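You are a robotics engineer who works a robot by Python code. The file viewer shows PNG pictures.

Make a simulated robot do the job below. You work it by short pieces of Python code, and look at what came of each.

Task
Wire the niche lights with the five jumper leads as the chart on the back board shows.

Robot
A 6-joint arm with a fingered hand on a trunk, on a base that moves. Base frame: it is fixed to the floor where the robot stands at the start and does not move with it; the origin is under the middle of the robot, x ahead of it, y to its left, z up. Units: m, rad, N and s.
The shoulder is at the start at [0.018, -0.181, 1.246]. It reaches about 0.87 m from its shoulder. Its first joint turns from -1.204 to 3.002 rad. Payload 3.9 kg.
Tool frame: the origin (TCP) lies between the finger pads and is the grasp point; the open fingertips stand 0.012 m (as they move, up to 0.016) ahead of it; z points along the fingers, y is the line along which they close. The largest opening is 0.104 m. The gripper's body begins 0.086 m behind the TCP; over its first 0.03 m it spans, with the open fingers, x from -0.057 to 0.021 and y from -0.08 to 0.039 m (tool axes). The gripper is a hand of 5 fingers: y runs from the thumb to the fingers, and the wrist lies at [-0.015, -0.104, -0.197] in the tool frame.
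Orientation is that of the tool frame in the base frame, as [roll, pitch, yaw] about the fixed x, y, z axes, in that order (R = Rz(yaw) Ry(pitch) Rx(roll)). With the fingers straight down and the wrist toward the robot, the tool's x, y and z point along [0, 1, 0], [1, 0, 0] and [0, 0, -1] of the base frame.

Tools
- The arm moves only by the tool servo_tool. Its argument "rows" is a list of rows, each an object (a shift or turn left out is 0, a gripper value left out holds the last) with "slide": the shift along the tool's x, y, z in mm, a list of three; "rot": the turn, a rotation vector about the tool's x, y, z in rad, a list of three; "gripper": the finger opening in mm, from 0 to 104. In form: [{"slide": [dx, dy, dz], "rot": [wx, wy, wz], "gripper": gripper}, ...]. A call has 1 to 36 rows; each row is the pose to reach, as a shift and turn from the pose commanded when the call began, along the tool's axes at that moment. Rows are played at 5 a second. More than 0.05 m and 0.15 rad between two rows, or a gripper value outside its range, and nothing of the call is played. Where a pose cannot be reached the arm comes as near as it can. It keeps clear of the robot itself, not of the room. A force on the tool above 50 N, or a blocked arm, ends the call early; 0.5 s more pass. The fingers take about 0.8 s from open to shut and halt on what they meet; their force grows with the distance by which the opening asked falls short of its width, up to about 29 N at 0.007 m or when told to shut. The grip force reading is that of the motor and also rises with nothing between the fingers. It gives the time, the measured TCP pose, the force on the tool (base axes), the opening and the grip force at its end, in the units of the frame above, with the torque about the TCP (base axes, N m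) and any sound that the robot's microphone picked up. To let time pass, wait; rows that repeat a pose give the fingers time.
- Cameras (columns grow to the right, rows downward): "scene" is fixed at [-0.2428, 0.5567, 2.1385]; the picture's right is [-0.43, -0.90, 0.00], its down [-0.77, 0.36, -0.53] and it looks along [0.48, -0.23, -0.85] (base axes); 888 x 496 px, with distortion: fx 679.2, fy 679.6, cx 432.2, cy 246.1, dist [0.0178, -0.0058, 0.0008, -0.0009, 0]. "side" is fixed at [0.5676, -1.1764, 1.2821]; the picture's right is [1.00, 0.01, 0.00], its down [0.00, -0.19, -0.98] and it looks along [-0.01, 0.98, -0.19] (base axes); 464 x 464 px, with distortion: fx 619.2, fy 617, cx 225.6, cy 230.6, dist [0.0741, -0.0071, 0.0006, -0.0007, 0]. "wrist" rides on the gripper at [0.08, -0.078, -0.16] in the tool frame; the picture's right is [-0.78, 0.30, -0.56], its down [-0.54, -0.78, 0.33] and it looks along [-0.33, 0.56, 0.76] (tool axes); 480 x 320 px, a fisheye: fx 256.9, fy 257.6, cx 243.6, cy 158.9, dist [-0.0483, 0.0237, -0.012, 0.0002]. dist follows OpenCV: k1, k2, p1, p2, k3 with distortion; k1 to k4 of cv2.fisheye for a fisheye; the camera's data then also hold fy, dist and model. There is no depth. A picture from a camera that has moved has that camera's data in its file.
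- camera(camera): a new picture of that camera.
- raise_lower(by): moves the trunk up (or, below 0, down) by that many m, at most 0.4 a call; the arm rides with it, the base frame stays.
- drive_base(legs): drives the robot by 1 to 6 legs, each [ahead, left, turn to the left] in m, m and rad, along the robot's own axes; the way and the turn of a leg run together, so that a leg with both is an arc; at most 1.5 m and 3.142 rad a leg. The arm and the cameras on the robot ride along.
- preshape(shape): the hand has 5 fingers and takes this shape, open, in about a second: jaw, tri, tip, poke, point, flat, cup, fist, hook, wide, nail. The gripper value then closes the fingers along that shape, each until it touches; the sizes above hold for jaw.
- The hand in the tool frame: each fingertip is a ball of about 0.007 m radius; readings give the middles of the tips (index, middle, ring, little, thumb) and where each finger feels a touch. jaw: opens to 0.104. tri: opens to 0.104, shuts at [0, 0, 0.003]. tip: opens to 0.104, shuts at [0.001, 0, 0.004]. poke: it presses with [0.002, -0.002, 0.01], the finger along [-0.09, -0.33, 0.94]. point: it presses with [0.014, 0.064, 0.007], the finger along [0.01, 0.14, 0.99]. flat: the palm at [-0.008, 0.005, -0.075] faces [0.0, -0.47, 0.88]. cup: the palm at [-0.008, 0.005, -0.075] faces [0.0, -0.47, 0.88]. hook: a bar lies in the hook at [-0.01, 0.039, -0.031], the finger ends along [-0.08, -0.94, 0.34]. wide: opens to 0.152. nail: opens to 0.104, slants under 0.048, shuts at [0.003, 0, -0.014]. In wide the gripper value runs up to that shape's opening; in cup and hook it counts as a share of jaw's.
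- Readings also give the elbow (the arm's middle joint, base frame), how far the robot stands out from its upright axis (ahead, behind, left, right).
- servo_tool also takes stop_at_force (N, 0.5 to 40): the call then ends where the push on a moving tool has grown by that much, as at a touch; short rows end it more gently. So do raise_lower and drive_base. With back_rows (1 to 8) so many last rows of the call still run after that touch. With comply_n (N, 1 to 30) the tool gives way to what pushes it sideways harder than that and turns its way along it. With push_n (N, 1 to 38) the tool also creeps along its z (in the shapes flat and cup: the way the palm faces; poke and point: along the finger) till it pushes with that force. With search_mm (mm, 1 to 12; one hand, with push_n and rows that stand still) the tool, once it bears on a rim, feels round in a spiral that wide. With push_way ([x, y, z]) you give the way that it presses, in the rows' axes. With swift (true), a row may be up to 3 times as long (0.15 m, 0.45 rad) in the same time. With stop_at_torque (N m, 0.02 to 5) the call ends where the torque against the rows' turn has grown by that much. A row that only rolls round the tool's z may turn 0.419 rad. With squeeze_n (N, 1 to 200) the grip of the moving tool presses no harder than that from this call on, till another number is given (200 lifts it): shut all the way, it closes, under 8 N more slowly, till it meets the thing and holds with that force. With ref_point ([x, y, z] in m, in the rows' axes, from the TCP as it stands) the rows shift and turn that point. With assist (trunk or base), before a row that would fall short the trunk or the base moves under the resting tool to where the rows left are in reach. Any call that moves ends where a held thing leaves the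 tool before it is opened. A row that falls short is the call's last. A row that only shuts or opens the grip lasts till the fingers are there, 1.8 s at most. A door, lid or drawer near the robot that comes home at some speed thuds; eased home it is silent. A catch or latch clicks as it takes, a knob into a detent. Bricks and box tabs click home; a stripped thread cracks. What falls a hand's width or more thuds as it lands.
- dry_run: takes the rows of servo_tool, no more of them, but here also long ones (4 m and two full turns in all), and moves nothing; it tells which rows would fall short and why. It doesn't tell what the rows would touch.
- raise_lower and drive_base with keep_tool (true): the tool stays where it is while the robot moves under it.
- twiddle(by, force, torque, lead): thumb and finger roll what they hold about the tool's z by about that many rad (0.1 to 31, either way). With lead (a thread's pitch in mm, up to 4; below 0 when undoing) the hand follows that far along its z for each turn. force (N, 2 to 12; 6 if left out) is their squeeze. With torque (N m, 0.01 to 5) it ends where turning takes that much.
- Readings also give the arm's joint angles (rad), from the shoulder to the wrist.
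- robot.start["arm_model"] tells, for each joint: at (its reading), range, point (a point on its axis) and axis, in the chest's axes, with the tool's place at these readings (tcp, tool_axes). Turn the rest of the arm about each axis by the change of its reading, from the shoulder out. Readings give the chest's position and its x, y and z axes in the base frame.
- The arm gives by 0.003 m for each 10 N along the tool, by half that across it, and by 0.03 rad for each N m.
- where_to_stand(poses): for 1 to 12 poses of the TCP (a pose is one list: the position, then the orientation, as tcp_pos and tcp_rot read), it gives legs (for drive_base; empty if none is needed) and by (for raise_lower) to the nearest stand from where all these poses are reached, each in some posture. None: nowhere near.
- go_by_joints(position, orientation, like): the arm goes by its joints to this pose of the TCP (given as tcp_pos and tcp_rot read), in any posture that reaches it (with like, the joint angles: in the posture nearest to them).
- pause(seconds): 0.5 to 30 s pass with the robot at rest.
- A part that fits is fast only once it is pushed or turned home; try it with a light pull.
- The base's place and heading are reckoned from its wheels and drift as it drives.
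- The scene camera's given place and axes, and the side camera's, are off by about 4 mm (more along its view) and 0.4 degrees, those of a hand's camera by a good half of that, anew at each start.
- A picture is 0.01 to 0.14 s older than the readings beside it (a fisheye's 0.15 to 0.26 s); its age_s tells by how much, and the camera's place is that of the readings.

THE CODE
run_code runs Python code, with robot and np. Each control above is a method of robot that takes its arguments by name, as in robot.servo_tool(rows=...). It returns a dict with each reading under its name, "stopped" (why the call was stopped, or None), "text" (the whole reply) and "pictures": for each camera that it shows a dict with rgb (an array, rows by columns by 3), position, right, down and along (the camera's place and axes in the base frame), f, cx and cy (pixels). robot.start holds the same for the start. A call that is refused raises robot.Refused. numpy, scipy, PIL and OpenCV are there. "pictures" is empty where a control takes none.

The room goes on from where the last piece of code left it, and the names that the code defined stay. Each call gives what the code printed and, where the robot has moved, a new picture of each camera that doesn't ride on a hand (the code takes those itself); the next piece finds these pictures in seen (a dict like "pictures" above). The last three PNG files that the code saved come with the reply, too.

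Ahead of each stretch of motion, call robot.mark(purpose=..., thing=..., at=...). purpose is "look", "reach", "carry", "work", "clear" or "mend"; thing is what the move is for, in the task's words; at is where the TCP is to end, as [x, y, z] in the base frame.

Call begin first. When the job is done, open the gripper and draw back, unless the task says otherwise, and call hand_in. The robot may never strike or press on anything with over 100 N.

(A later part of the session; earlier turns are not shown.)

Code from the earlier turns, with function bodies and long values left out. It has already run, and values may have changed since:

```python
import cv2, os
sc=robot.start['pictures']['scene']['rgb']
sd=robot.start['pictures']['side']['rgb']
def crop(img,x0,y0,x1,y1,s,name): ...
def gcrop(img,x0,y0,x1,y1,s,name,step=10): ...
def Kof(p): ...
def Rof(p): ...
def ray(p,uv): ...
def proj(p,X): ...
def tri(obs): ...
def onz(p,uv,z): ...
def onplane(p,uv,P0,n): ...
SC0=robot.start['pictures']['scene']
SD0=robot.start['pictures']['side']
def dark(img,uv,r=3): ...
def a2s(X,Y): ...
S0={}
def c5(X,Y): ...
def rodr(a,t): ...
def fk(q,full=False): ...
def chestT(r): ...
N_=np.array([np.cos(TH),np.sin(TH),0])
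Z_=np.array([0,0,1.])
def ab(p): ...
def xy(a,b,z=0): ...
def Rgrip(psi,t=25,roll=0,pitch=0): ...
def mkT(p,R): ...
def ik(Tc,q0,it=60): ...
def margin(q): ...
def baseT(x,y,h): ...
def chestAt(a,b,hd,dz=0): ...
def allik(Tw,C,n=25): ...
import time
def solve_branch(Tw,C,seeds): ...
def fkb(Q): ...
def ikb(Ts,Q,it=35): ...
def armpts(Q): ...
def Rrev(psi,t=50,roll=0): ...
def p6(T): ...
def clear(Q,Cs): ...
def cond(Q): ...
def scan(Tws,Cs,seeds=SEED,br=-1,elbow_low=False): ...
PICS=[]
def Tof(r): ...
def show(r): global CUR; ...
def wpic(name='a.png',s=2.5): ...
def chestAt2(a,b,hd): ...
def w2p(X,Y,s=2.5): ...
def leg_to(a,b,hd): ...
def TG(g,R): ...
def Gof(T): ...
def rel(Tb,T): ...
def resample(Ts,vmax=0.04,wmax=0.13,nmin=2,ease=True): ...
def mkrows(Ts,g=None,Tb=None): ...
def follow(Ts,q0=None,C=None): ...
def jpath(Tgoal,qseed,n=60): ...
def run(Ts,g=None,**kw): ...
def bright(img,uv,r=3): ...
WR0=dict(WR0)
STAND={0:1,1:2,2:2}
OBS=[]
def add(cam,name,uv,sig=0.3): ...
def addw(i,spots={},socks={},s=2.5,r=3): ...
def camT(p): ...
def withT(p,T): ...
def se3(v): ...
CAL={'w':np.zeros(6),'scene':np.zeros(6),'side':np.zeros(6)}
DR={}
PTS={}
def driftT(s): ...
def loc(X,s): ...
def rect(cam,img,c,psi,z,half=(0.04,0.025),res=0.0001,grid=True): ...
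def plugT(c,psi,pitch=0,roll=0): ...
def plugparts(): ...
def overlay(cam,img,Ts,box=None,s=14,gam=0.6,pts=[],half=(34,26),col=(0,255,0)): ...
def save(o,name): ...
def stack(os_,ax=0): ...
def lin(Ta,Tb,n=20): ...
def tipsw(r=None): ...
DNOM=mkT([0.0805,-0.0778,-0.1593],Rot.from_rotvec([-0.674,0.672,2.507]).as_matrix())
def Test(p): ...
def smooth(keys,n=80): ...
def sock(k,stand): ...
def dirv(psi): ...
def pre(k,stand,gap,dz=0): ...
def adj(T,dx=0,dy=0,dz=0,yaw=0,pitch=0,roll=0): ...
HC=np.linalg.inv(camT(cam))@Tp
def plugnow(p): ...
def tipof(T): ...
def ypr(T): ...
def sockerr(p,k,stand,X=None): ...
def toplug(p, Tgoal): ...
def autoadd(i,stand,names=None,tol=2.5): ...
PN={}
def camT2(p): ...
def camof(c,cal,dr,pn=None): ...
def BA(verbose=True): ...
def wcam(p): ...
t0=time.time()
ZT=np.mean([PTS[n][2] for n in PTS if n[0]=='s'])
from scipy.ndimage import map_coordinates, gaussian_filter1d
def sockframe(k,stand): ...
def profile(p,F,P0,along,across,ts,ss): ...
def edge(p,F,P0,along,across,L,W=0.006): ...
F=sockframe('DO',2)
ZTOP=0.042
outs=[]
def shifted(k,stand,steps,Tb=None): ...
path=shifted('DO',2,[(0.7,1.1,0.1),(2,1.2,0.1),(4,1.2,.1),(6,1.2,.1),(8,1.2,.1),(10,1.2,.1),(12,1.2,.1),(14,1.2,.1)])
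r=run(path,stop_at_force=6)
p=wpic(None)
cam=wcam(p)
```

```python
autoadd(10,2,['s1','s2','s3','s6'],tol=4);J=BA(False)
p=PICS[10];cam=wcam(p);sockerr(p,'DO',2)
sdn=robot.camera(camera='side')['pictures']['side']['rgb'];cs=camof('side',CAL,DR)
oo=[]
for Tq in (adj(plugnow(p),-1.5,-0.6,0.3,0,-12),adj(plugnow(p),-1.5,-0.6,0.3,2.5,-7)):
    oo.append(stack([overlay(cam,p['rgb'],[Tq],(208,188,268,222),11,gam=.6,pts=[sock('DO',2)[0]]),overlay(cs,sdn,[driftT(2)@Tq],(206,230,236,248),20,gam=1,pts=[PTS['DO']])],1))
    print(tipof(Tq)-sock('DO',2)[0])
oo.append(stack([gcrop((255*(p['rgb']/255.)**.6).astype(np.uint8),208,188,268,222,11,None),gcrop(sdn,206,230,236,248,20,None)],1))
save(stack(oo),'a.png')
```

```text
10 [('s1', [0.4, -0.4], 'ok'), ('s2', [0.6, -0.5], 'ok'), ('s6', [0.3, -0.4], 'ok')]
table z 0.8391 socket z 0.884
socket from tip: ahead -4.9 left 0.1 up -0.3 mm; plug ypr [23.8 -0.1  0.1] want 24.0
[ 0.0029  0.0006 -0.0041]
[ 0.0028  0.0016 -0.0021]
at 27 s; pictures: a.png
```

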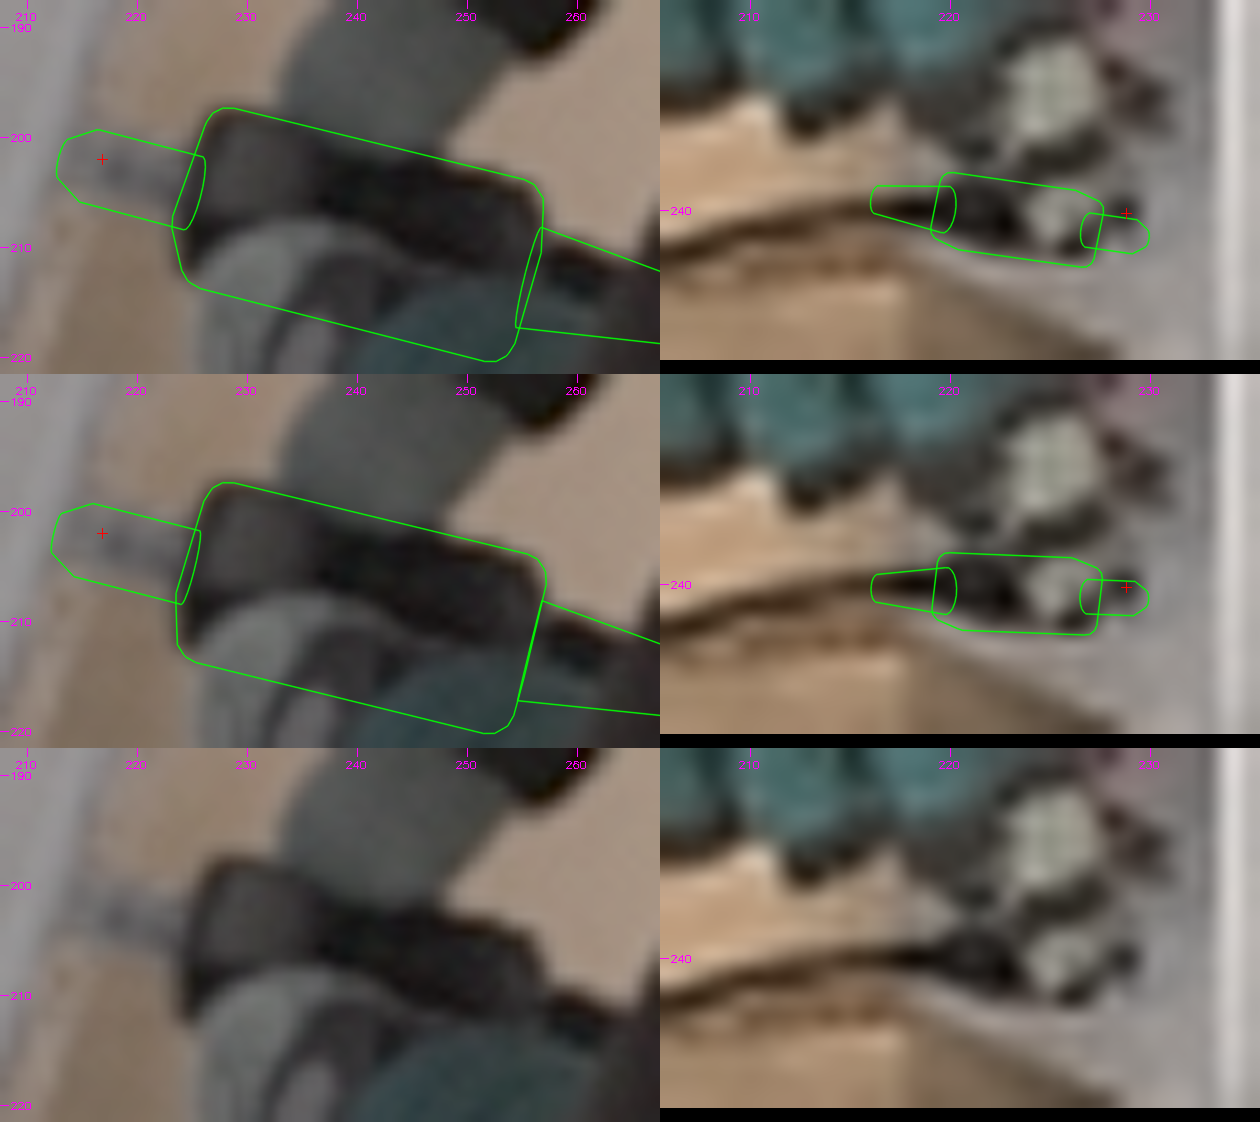

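```python
def colmask(img,col):
    g=(img/255.)**2.2+1e-4;s=g.sum(2)
    if col=='y': return np.clip((g[...,0]+g[...,1])/2-1.9*g[...,2],0,None)
    if col=='r': return np.clip(g[...,0]-2.2*g[...,1],0,None)
    if col=='b': return np.clip(g[...,2]-g[...,0],0,None)
cS=camof('scene',CAL,DR);cD=camof('side',CAL,DR)
views=[('scene',cS,sc),('side',cD,sd)]+[(i,camof(i,CAL,DR,PN[i]),PICS[i]['rgb']) for i in (2,3,6,8,9)]
oo=[]
for nm,uv,tp in (('y1',(443.5,267.8),(450,274.8)),('y2',(460.5,256.8),(466.7,264))):
    X=onz(cS,uv,ZT+0.0055);T=onz(cS,tp,ZT+.0055);psi=np.degrees(np.arctan2(*(T-X)[[1,0]]));print(X,psi)
    row=[]
    for n,c,im in views:
        row.append(overlay(c,im,[plugT(X,psi)],s=10,gam=1,half=(14,9)))
    oo.append(stack(row,0))
save(stack(oo,1),'a.png')
```

```text
[0.4265 0.2035 0.8444] -167.65839577426001
[0.4352 0.1565 0.8444] -170.54643968814318
at 27 s; pictures: a.png
```

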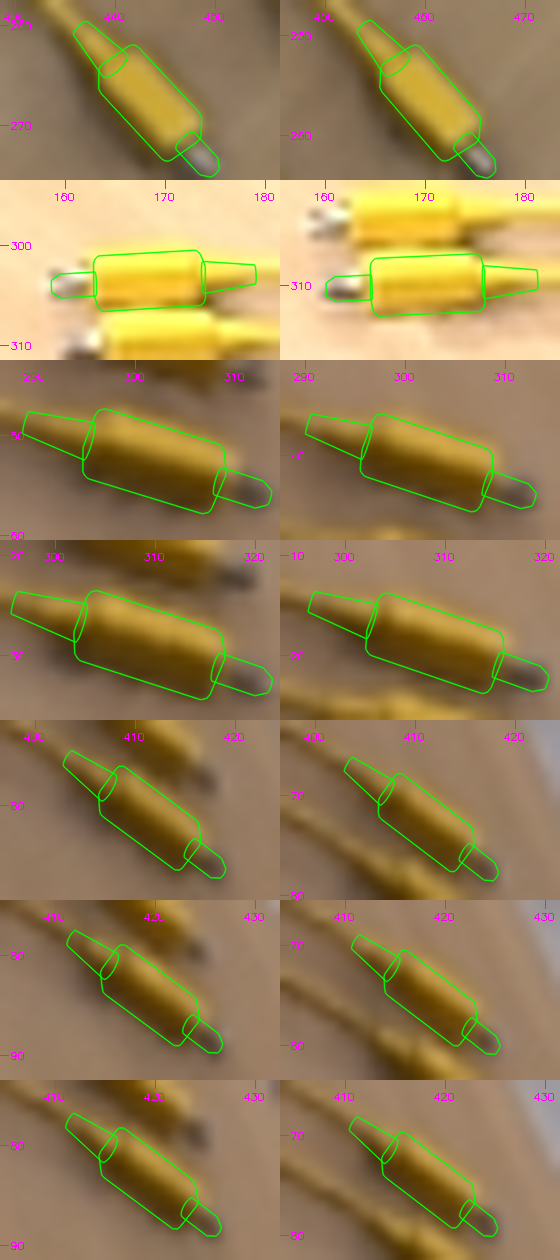

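```python
def tangents(c,im,X,psi,half=0.008):
    d=dirv(psi);v=X-c['position'];v-=d*(v@d);v/=np.linalg.norm(v);n=np.cross(d,v)
    ss=np.arange(-0.0125,0.0125,0.0001);ts=np.linspace(-half,half,17)
    P=X+ts[:,None,None]*d+ss[None,:,None]*n;uv=proj(c,P.reshape(-1,3));g=im.astype(float)
    pr=np.stack([map_coordinates(g[...,k],[uv[:,1],uv[:,0]],order=3,mode='nearest').reshape(17,-1).mean(0) for k in range(3)],1)
    return ss,pr,n,v
import matplotlib; matplotlib.use('Agg'); import matplotlib.pyplot as plt
fig,ax=plt.subplots(5,2,figsize=(12,12))
for j,(X,psi) in enumerate(((np.array([0.4265,0.2035,0.8449]),-167.7),(np.array([0.4352,0.1565,0.8449]),-170.5))):
    for i,(nm,c,im) in enumerate(views[:5]):
        ss,pr,n,v=tangents(c,im,X,psi)
        for k,cc in enumerate('rgb'): ax[i,j].plot(ss*1000,pr[:,k],cc)
        ax[i,j].plot(ss*1000,pr[:,2]/pr[:,0]*255,'k');ax[i,j].grid();ax[i,j].set_xticks(range(-12,13,2))
        ax[i,j].set_title('%s n=(%.2f lat, %.2f up)'%(nm,n@dirv(psi+90),n[2]))
plt.tight_layout();plt.savefig('a.png',dpi=90);plt.close()
```

```text
Traceback (most recent call last):
  File "code37", line 8, in <module>
    import matplotlib; matplotlib.use('Agg'); import matplotlib.pyplot as plt
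    ^^^^^^^^^^^^^^^^^
ModuleNotFoundError: No module named 'matplotlib'
at 27 s; pictures: none, as the robot has not moved
```

```python
def plot(ss,curves,title,W=600,H=230):
    o=np.full((H,W,3),255,np.uint8);fx=lambda s:(s-ss[0])/(ss[-1]-ss[0])*(W-1)
    for s in range(int(ss[0]),int(ss[-1])+1):
        cv2.line(o,(int(fx(s)),0),(int(fx(s)),H),(160,160,160) if s%2==0 else (225,225,225),1)
        if s%2==0: cv2.putText(o,str(s),(int(fx(s))-6,H-4),0,0.4,(0,0,0),1)
    for y,c in curves: cv2.polylines(o,[np.c_[fx(ss),H-15-y/260*(H-20)].astype(np.int32)],False,c,1,cv2.LINE_AA)
    cv2.putText(o,title,(200,14),0,0.45,(0,0,0),1);return o
cols=[]
for j,(X,psi) in enumerate(((np.array([0.4265,0.2035,0.8449]),-167.7),(np.array([0.4352,0.1565,0.8449]),-170.5))):
    rw=[]
    for i,(nm,c,im) in enumerate(views[:5]):
        ss,pr,n,v=tangents(c,im,X,psi)
        rw.append(plot(ss*1000,[(pr[:,0],(255,0,0)),(pr[:,1],(0,160,0)),(pr[:,2],(0,0,255)),(pr[:,2]/pr[:,0]*255,(0,0,0))],'%s n=(%.2f lat, %.2f up)'%(nm,n@dirv(psi+90),n[2])))
    cols.append(stack(rw))
save(stack(cols,1),'a.png');print(ZT)
```

```text
0.8389459877671996
at 27 s; pictures: a.png
```

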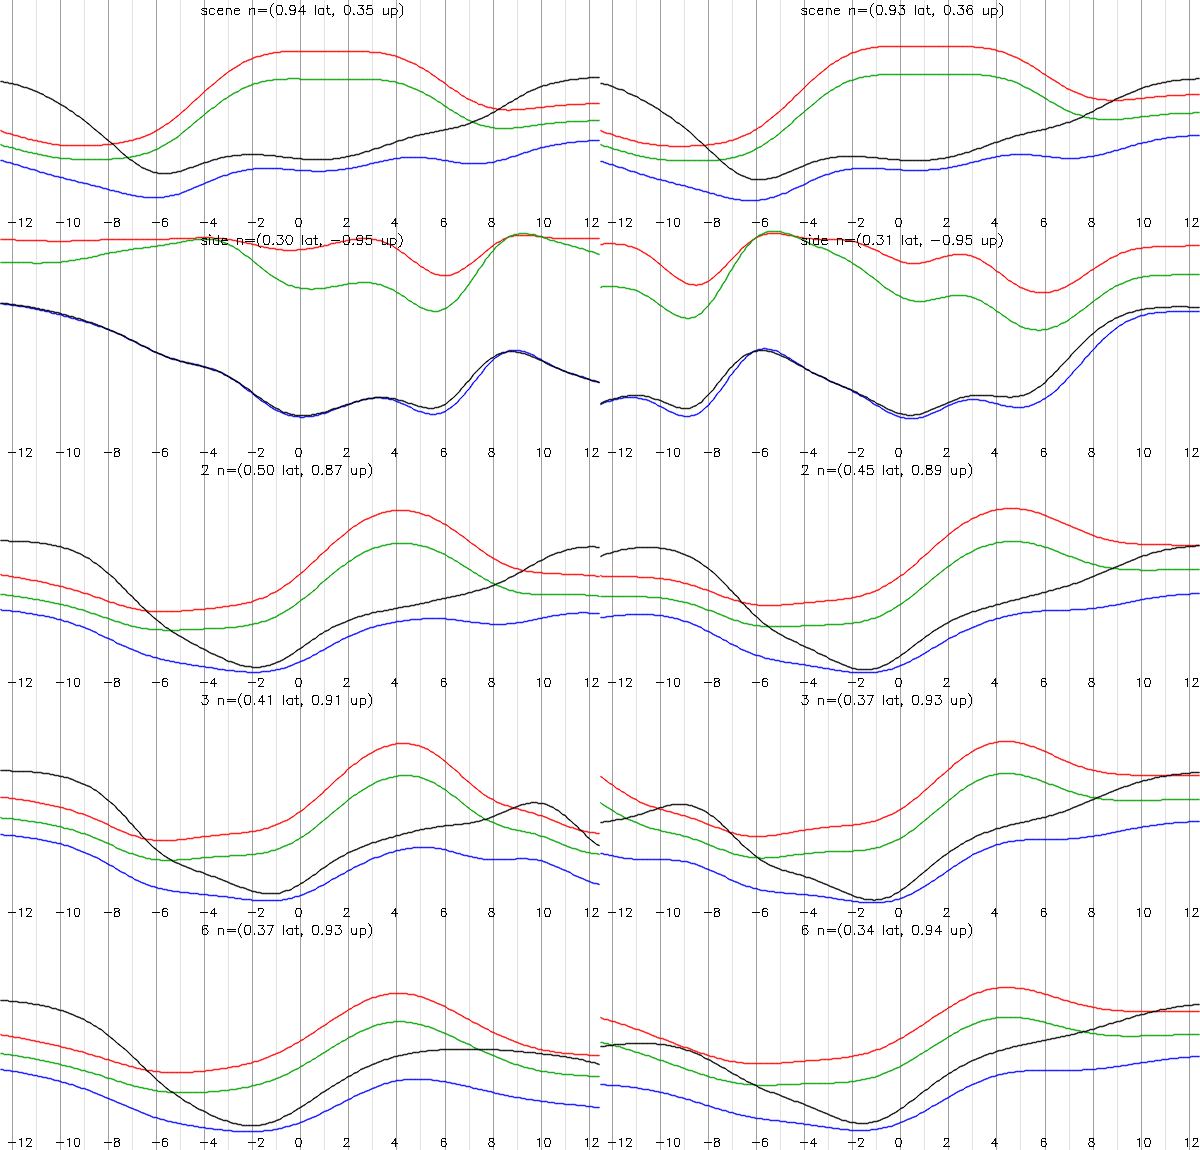

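```python
BL,BW,BH,TL=0.025,0.0116,0.0116,0.0095;PARTS=plugparts()
p=PICS[10];cam=wcam(p)
Tq=adj(plugnow(p),-1.5,-0.6,0.3,1.2,-9.0)
v=Tq[:3,3]-cam['position'];Tq[:3,3]+=v/v[2]*0.0008
HC=np.linalg.inv(camT(cam))@Tq;sockerr(p,'DO',2)
Tg=toplug(p,pre('DO',2,0.003))
Tn=Tof(CUR);k1=shifted('DO',2,[(-3,0,0)])[0]
path=[k1]+lin(k1,Tg,4)[1:]
follow(path)
robot.mark(purpose="mend",thing="black lead's plug tipped at DRIVER OUT",at=[float(x) for x in Tg[:3,3]])
r=run(path)
p=wpic(None);autoadd(len(PICS)-1,2,['s1','s2','s3','s6','DO'],tol=4);J=BA(False);cam=wcam(p);sockerr(p,'DO',2)
def look2(p,k,stand,name='a.png',T=None):
    cam=wcam(p);T=plugnow(p) if T is None else T
    sdn=robot.camera(camera='side')['pictures']['side']['rgb'];cs=camof('side',CAL,DR);p['side']=sdn
    c=proj(cs,(driftT(stand)@T)[:3,3]).astype(int);bx=(c[0]-15,c[1]-9,c[0]+15,c[1]+9)
    o1=stack([overlay(cam,p['rgb'],[T],(192,184,268,222),10,gam=.7,pts=[sock(k,stand)[0]]),overlay(cs,sdn,[driftT(stand)@T],bx,20,gam=1,pts=[PTS[k]])],1)
    o2=stack([gcrop((255*(p['rgb']/255.)**.7).astype(np.uint8),192,184,268,222,10,None),gcrop(sdn,*bx,20,None)],1)
    save(stack([o1,o2]),name)
look2(p,'DO',2)
```

```text
socket from tip: ahead -2.7 left -0.1 up 2.0 mm; plug ypr [25.  -9.1  0.1] want 24.0
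follow: err 0.0 margin 0.51 cond 0.098 self 0.051 room 0.09 maxstep 0.05 q_end [ 0.31  0.37  0.    1.23 -0.47 -1.41  2.29]
t 27.9 stop None | abz [0.8014 0.445  0.8919] F abz [0.7 0.4 0.7] open 0.0073 gf 13.0 
   q [0.312, 0.37, 0.0, 1.248, -0.476, -1.428, 2.286] base [-0.1798, 0.6773, 0.933]
    ['touch: [[0.0012, 0.0056, 0.0042], -, -, -, [0.0024, -0.0067, 0.0027]]', "joints allow a turn about the tool's z of: [1.047, -5.236]"]
   end err mm [ 1.2  0.7 -0.3] deg [ 0.17 -0.04 -0.  ]
pic 11
11 [('DO', [1.6, -0.8], 'ok'), ('s1', [-0.5, 0.0], 'ok'), ('s2', [-0.5, 0.1], 'ok'), ('s3', [-0.7, 0.1], 'ok'), ('s6', [-0.3, 0.0], 'ok')]
table z 0.8387 socket z 0.8837
socket from tip: ahead 1.8 left -1.3 up -0.6 mm; plug ypr [23.9 -0.2  0.1] want 24.0
at 28 s; pictures: scene, side, a.png
```

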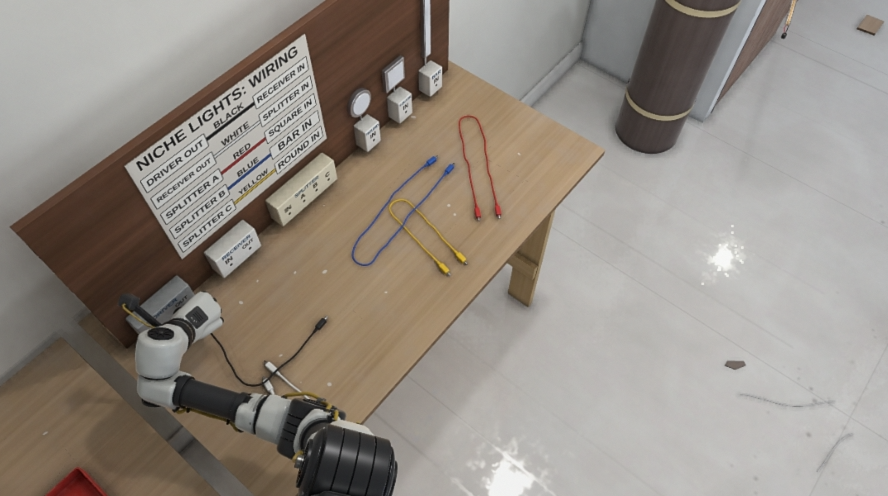

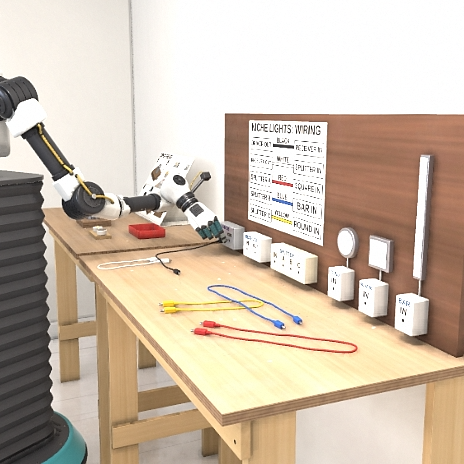

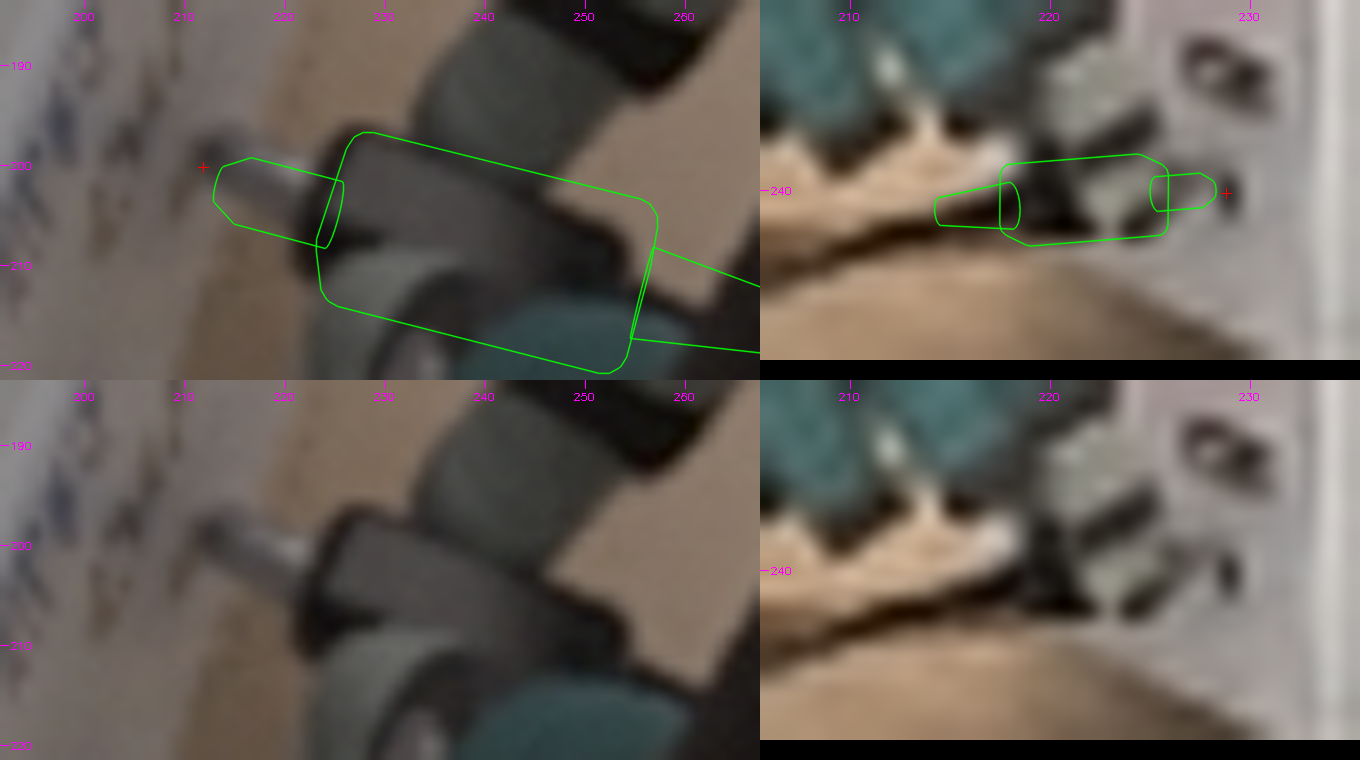

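```python
OBS[:]=[o for o in OBS if not(o[0]==11 and o[1]=='DO')];J=BA(False)
p=PICS[11];cam=wcam(p)
HC0=np.linalg.inv(camT(wcam(PICS[6])))
# hold as fitted in picture 6
Tq0=np.linalg.inv(plugT(np.array([-1.5,-0.6,0.3])/1000,1.2,-9.0))
HC_el=HC.copy();HC=HC@Tq0
sockerr(p,'DO',2)
oo=[];cs=camof('side',CAL,DR)
for Tq in (plugnow(p),adj(plugnow(p),0.5,0,0,-1,3)):
    oo.append(stack([overlay(cam,p['rgb'],[Tq],(205,188,265,222),11,gam=.6,pts=[sock('DO',2)[0]]),overlay(cs,p['side'],[driftT(2)@Tq],(206,230,236,248),20,gam=1,pts=[PTS['DO']])],1))
oo.append(stack([overlay(wcam(PICS[9]),PICS[9]['rgb'],[plugnow(PICS[9])],(205,188,265,222),11,gam=.6,pts=[sock('DO',2)[0]]),gcrop(p['side'],206,230,236,248,20,None)],1))
save(stack(oo),'a.png');print(CUR['fingertips'])
for i in (5,6,8,9): sockerr(PICS[i],'DO',2)
print((camT(wcam(PICS[5]))@HC)[2,3]-np.mean([PTS[n][2] for n in PTS if n[0]=='s']))
```

```text
table z 0.8394 socket z 0.8844
socket from tip: ahead 1.6 left -0.2 up -3.5 mm; plug ypr [22.7  8.8  0.3] want 24.0
[[0.0018, 0.0087, 0.004], [-0.0078, -0.0019, -0.06], [-0.0242, -0.0042, -0.0672], [-0.0367, -0.0049, -0.0713], [0.0021, -0.0118, 0.0032]]
socket from tip: ahead 190.9 left 119.8 up 39.4 mm; plug ypr [ 5.1  0.  -0. ] want 24.0
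socket from tip: ahead 38.3 left 2.5 up 1.3 mm; plug ypr [24.9 -0.5 -0.2] want 24.0
socket from tip: ahead 5.8 left -1.4 up -1.3 mm; plug ypr [24.2  0.2 -0.2] want 24.0
socket from tip: ahead 2.9 left 1.1 up -0.6 mm; plug ypr [23.7 -0.1  0.2] want 24.0
0.005634782813260353
at 28 s; pictures: a.png
```

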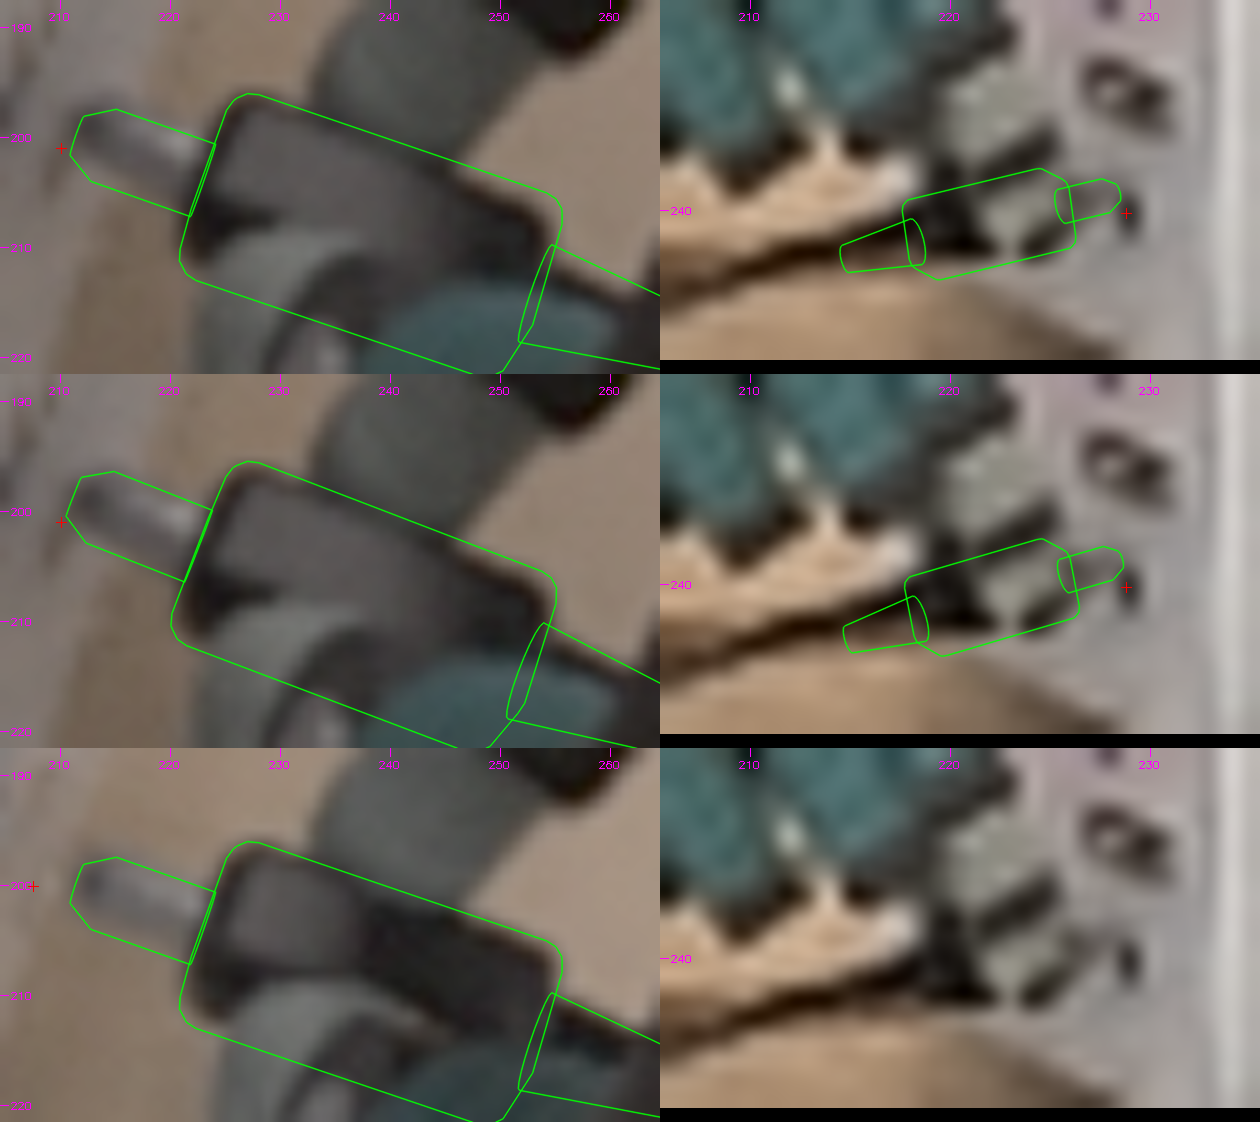

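```python
p=PICS[11];cam=wcam(p)
Tq=adj(plugnow(p),0.5,0.0,0.0,-3.5,-3.0)
HC=np.linalg.inv(camT(cam))@Tq;sockerr(p,'DO',2)
save(overlay(cam,p['rgb'],[Tq],(205,188,265,222),14,gam=.8,pts=[sock('DO',2)[0]]),'b.png')
Tg=toplug(p,pre('DO',2,0.0015,0.0003))
path=lin(Tof(CUR),Tg,4)[1:]
r=run(path)
p=wpic(None);autoadd(len(PICS)-1,2,['s1','s2','s3','s6'],tol=4);J=BA(False);cam=wcam(p);sockerr(p,'DO',2)
look2(p,'DO',2)
```

```text
socket from tip: ahead 1.0 left 1.2 up -2.4 mm; plug ypr [19.2  5.8  0.9] want 24.0
t 29.2 stop None | abz [0.8018 0.4437 0.893 ] F abz [ 0.  -0.7  0.1] open 0.0083 gf 12.6 
   q [0.333, 0.391, 0.0, 1.25, -0.407, -1.45, 2.14] base [-0.1798, 0.6773, 0.933]
    ['touch: [[0.0022, 0.0048, 0.0042], -, -, -, [0.0022, -0.0067, 0.0025]]', "joints allow a turn about the tool's z of: [1.222, -1.92]"]
   end err mm [ 0.3 -0.6  0.8] deg [-0.1   0.12  0.16]
pic 12
12 [('s1', [-0.4, -0.4], 'ok'), ('s2', [-0.2, -0.3], 'ok'), ('s6', [-0.3, -0.7], 'ok')]
table z 0.8394 socket z 0.8844
socket from tip: ahead 1.5 left -0.7 up -0.5 mm; plug ypr [23.8  0.2  0.1] want 23.9
at 29 s; pictures: scene, side, b.png, a.png
```

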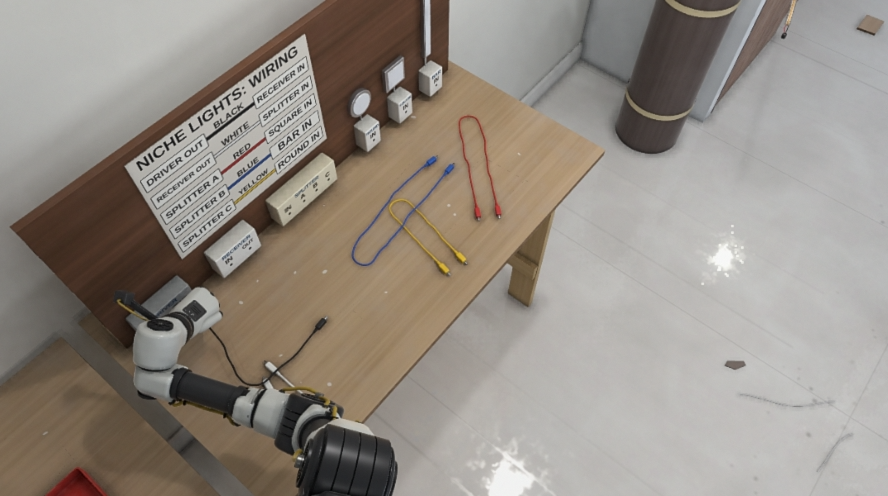

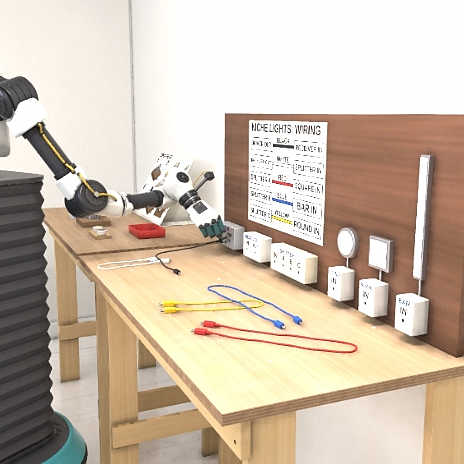

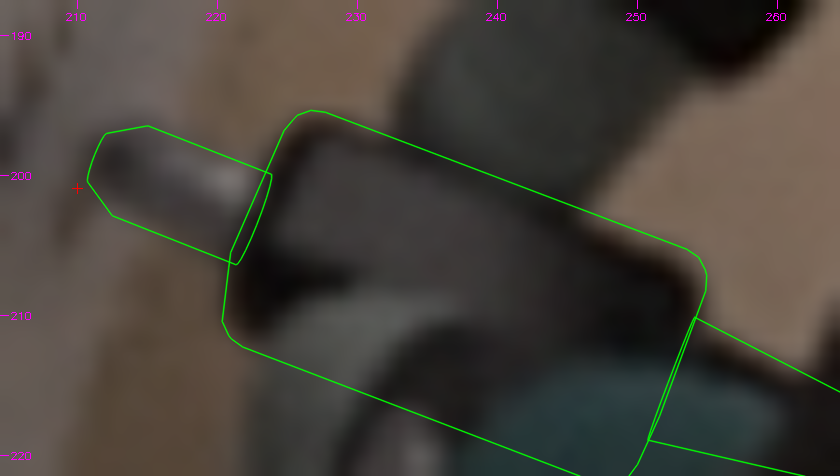

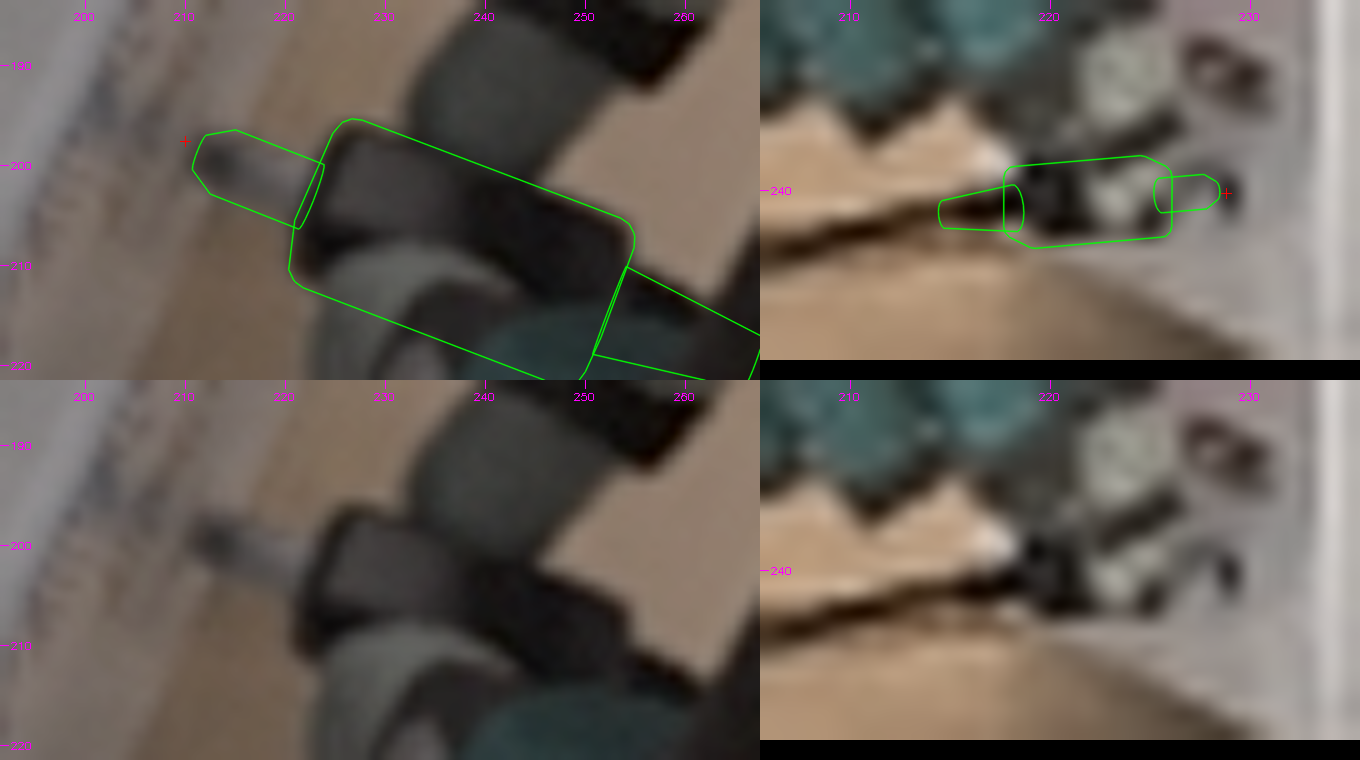

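```python
path=shifted('DO',2,[(0.5,-0.7,-0.8),(1.5,-0.8,-0.9),(3,-0.8,-0.9),(4.5,-0.8,-0.9)])
robot.mark(purpose="work",thing="black lead's plug into DRIVER OUT",at=[float(x) for x in path[-1][:3,3]+0.007*N_])
r=run(path,stop_at_force=8);print(r['fingertips'])
p=wpic(None);autoadd(len(PICS)-1,2,['s1','s2','s3','s6'],tol=4);J=BA(False);cam=wcam(p);sockerr(p,'DO',2)
look2(p,'DO',2)
```

```text
t 30.6 stop None | abz [0.8053 0.4421 0.8917] F abz [-2.3 -1.4 -0.7] open 0.0083 gf 23.6 
   q [0.344, 0.393, 0.0, 1.225, -0.407, -1.436, 2.14] base [-0.1798, 0.6773, 0.933]
    ['touch: [[0.0016, 0.0046, 0.0041], -, -, -, [0.0026, -0.0072, 0.0033]]', "joints allow a turn about the tool's z of: [1.222, -1.745]"]
   end err mm [-1.  -0.7 -0.4] deg [ 0.03 -0.11  0.05]
[[0.0023, 0.0088, 0.0039], [-0.0078, -0.0022, -0.0591], [-0.0244, -0.0039, -0.0659], [-0.0367, -0.0049, -0.0713], [0.0023, -0.0124, 0.0015]]
pic 13
13 [('s1', [0.0, -0.5], 'ok'), ('s2', [-0.1, -0.6], 'ok'), ('s6', [-0.0, -0.4], 'ok')]
table z 0.8394 socket z 0.8845
socket from tip: ahead -2.6 left 1.4 up 1.0 mm; plug ypr [23.8  0.1  0.1] want 23.9
at 31 s; pictures: scene, side, a.png
```

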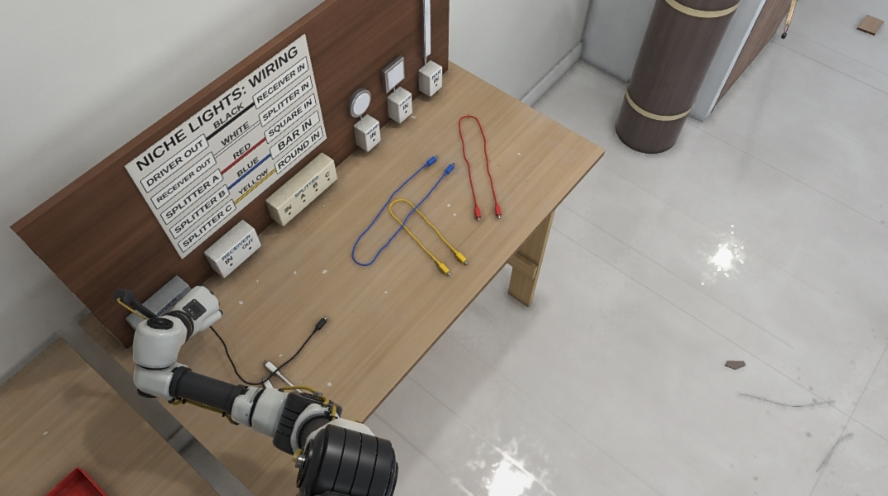

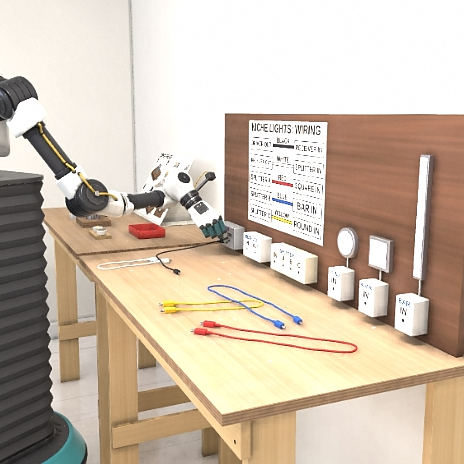

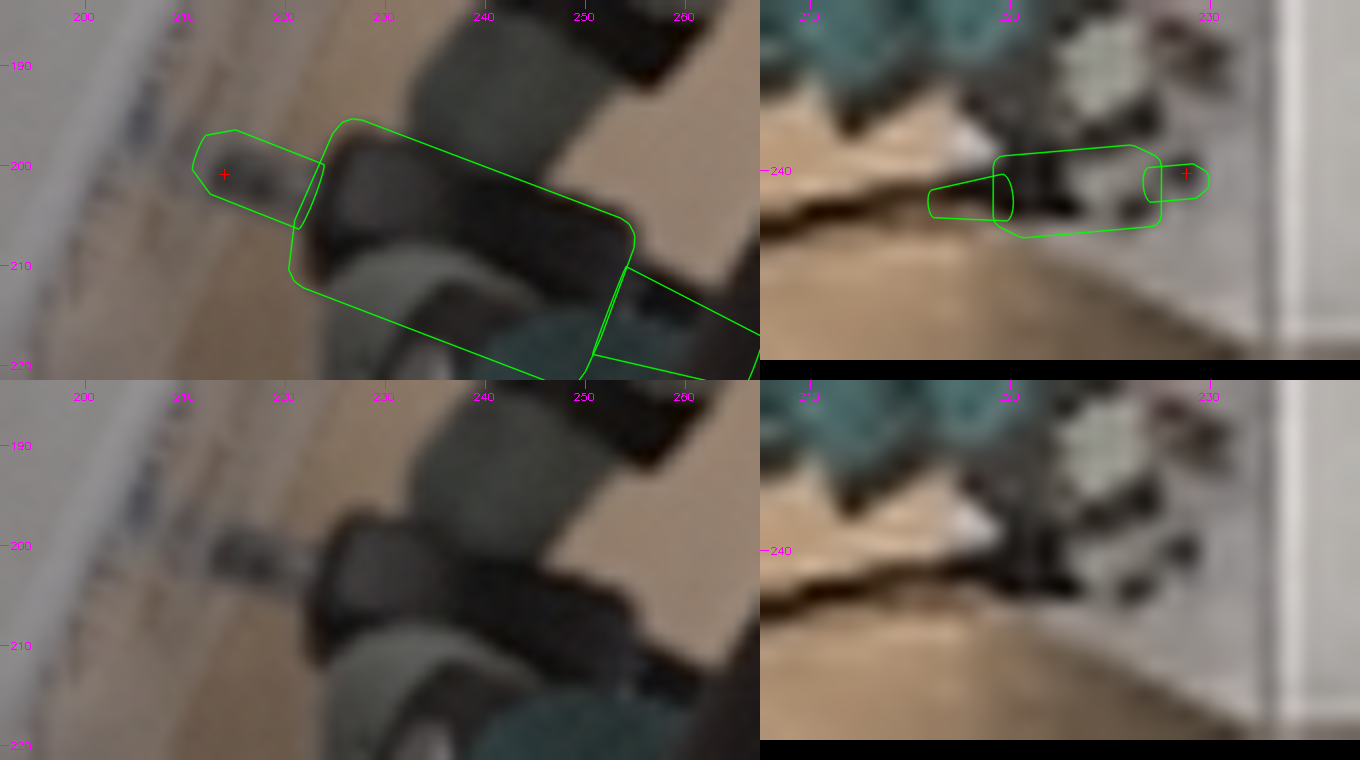

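```python
path=shifted('DO',2,[(1,0.5,0),(2,0.6,0),(3,0.6,0)])
r=run(path,stop_at_force=12);print(r['fingertips'])
p=wpic(None);autoadd(len(PICS)-1,2,['s1','s2','s3','s6'],tol=4);cam=wcam(p);sockerr(p,'DO',2)
look2(p,'DO',2)
```

```text
t 31.5 stop None | abz [0.8069 0.4421 0.8924] F abz [-4.8 -1.   0.4] open 0.0072 gf 28.8 
   q [0.354, 0.391, 0.0, 1.213, -0.41, -1.435, 2.138] base [-0.1798, 0.6773, 0.933]
    ['touch: [[0.0004, 0.0046, 0.0034], -, -, -, [0.0018, -0.0072, 0.002]]', "joints allow a turn about the tool's z of: [1.222, -1.745]"]
   end err mm [-1.4 -0.5  0.7] deg [-0.   -0.11  0.  ]
[[0.0014, 0.0088, 0.0045], [-0.0078, -0.0022, -0.0591], [-0.0244, -0.0039, -0.0659], [-0.0367, -0.0049, -0.0713], [0.0012, -0.0117, 0.0019]]
pic 14
14 [('s1', [-0.2, -0.3], 'ok'), ('s2', [-0.2, -0.2], 'ok'), ('s6', [-0.1, -0.3], 'ok')]
socket from tip: ahead -4.4 left 1.3 up 0.1 mm; plug ypr [23.8  0.1  0.1] want 23.9
at 32 s; pictures: scene, side, a.png
```

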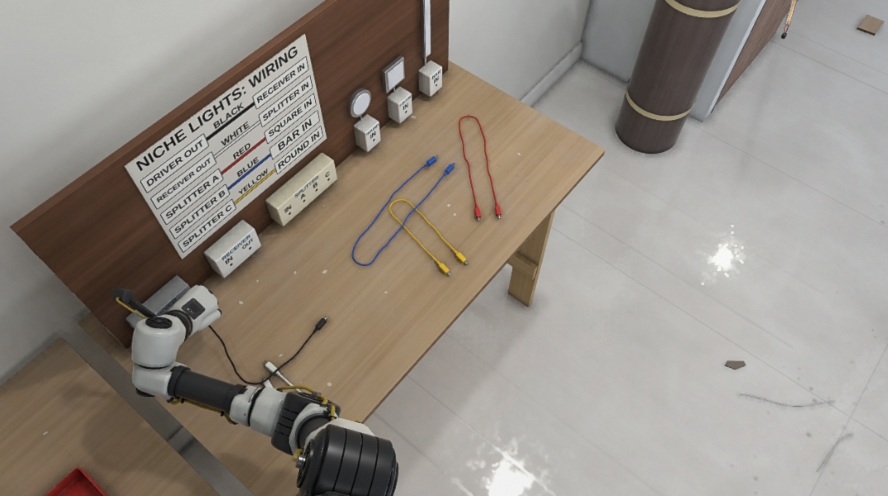

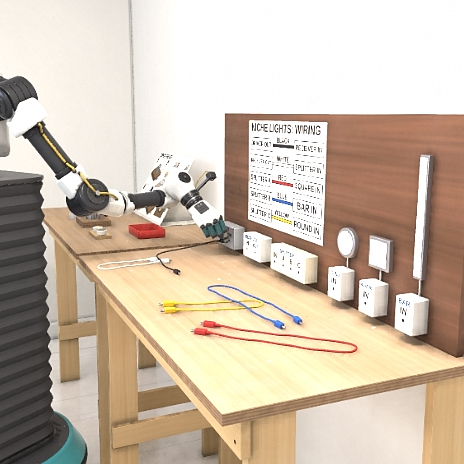

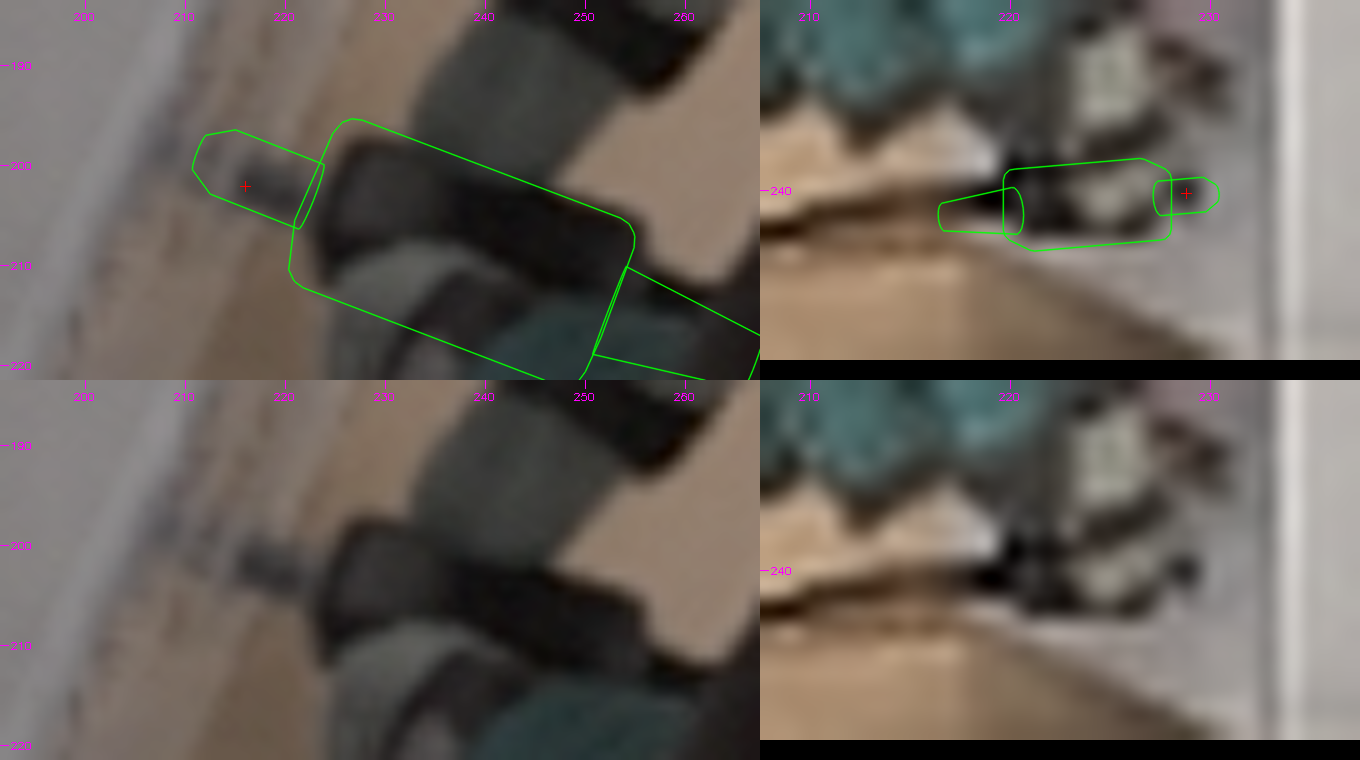

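```python
path=shifted('DO',2,[(1,0.3,-0.7),(2,0.4,-1),(3,0.4,-1),(4,0.4,-1)])
r=run(path,stop_at_force=12);print(r['fingertips'])
p=wpic(None);autoadd(len(PICS)-1,2,['s1','s2','s3','s6'],tol=4);cam=wcam(p);sockerr(p,'DO',2)
look2(p,'DO',2)
```

```text
t 32.6 stop None | abz [0.8099 0.4416 0.8914] F abz [-7.9 -1.1  2. ] open 0.0066 gf 28.9 
   q [0.365, 0.391, 0.0, 1.19, -0.41, -1.422, 2.138] base [-0.1798, 0.6773, 0.933]
    ['touch: [[0.0018, 0.0057, 0.0032], -, -, -, [0.0002, -0.0073, 0.0018]]', "joints allow a turn about the tool's z of: [1.222, -1.745]"]
   end err mm [-1.  -0.8  0. ] deg [-0.05  0.    0.1 ]
[[0.0014, 0.0088, 0.0045], [-0.0078, -0.0022, -0.0591], [-0.0244, -0.0039, -0.0659], [-0.0367, -0.0049, -0.0713], [0.0003, -0.0109, 0.002]]
pic 15
15 [('s1', [-0.1, -0.6], 'ok'), ('s2', [-0.0, -0.7], 'ok'), ('s6', [-0.0, -0.5], 'ok')]
socket from tip: ahead -7.0 left 2.2 up 0.7 mm; plug ypr [23.7  0.1  0.1] want 23.9
at 33 s; pictures: scene, side, a.png
```

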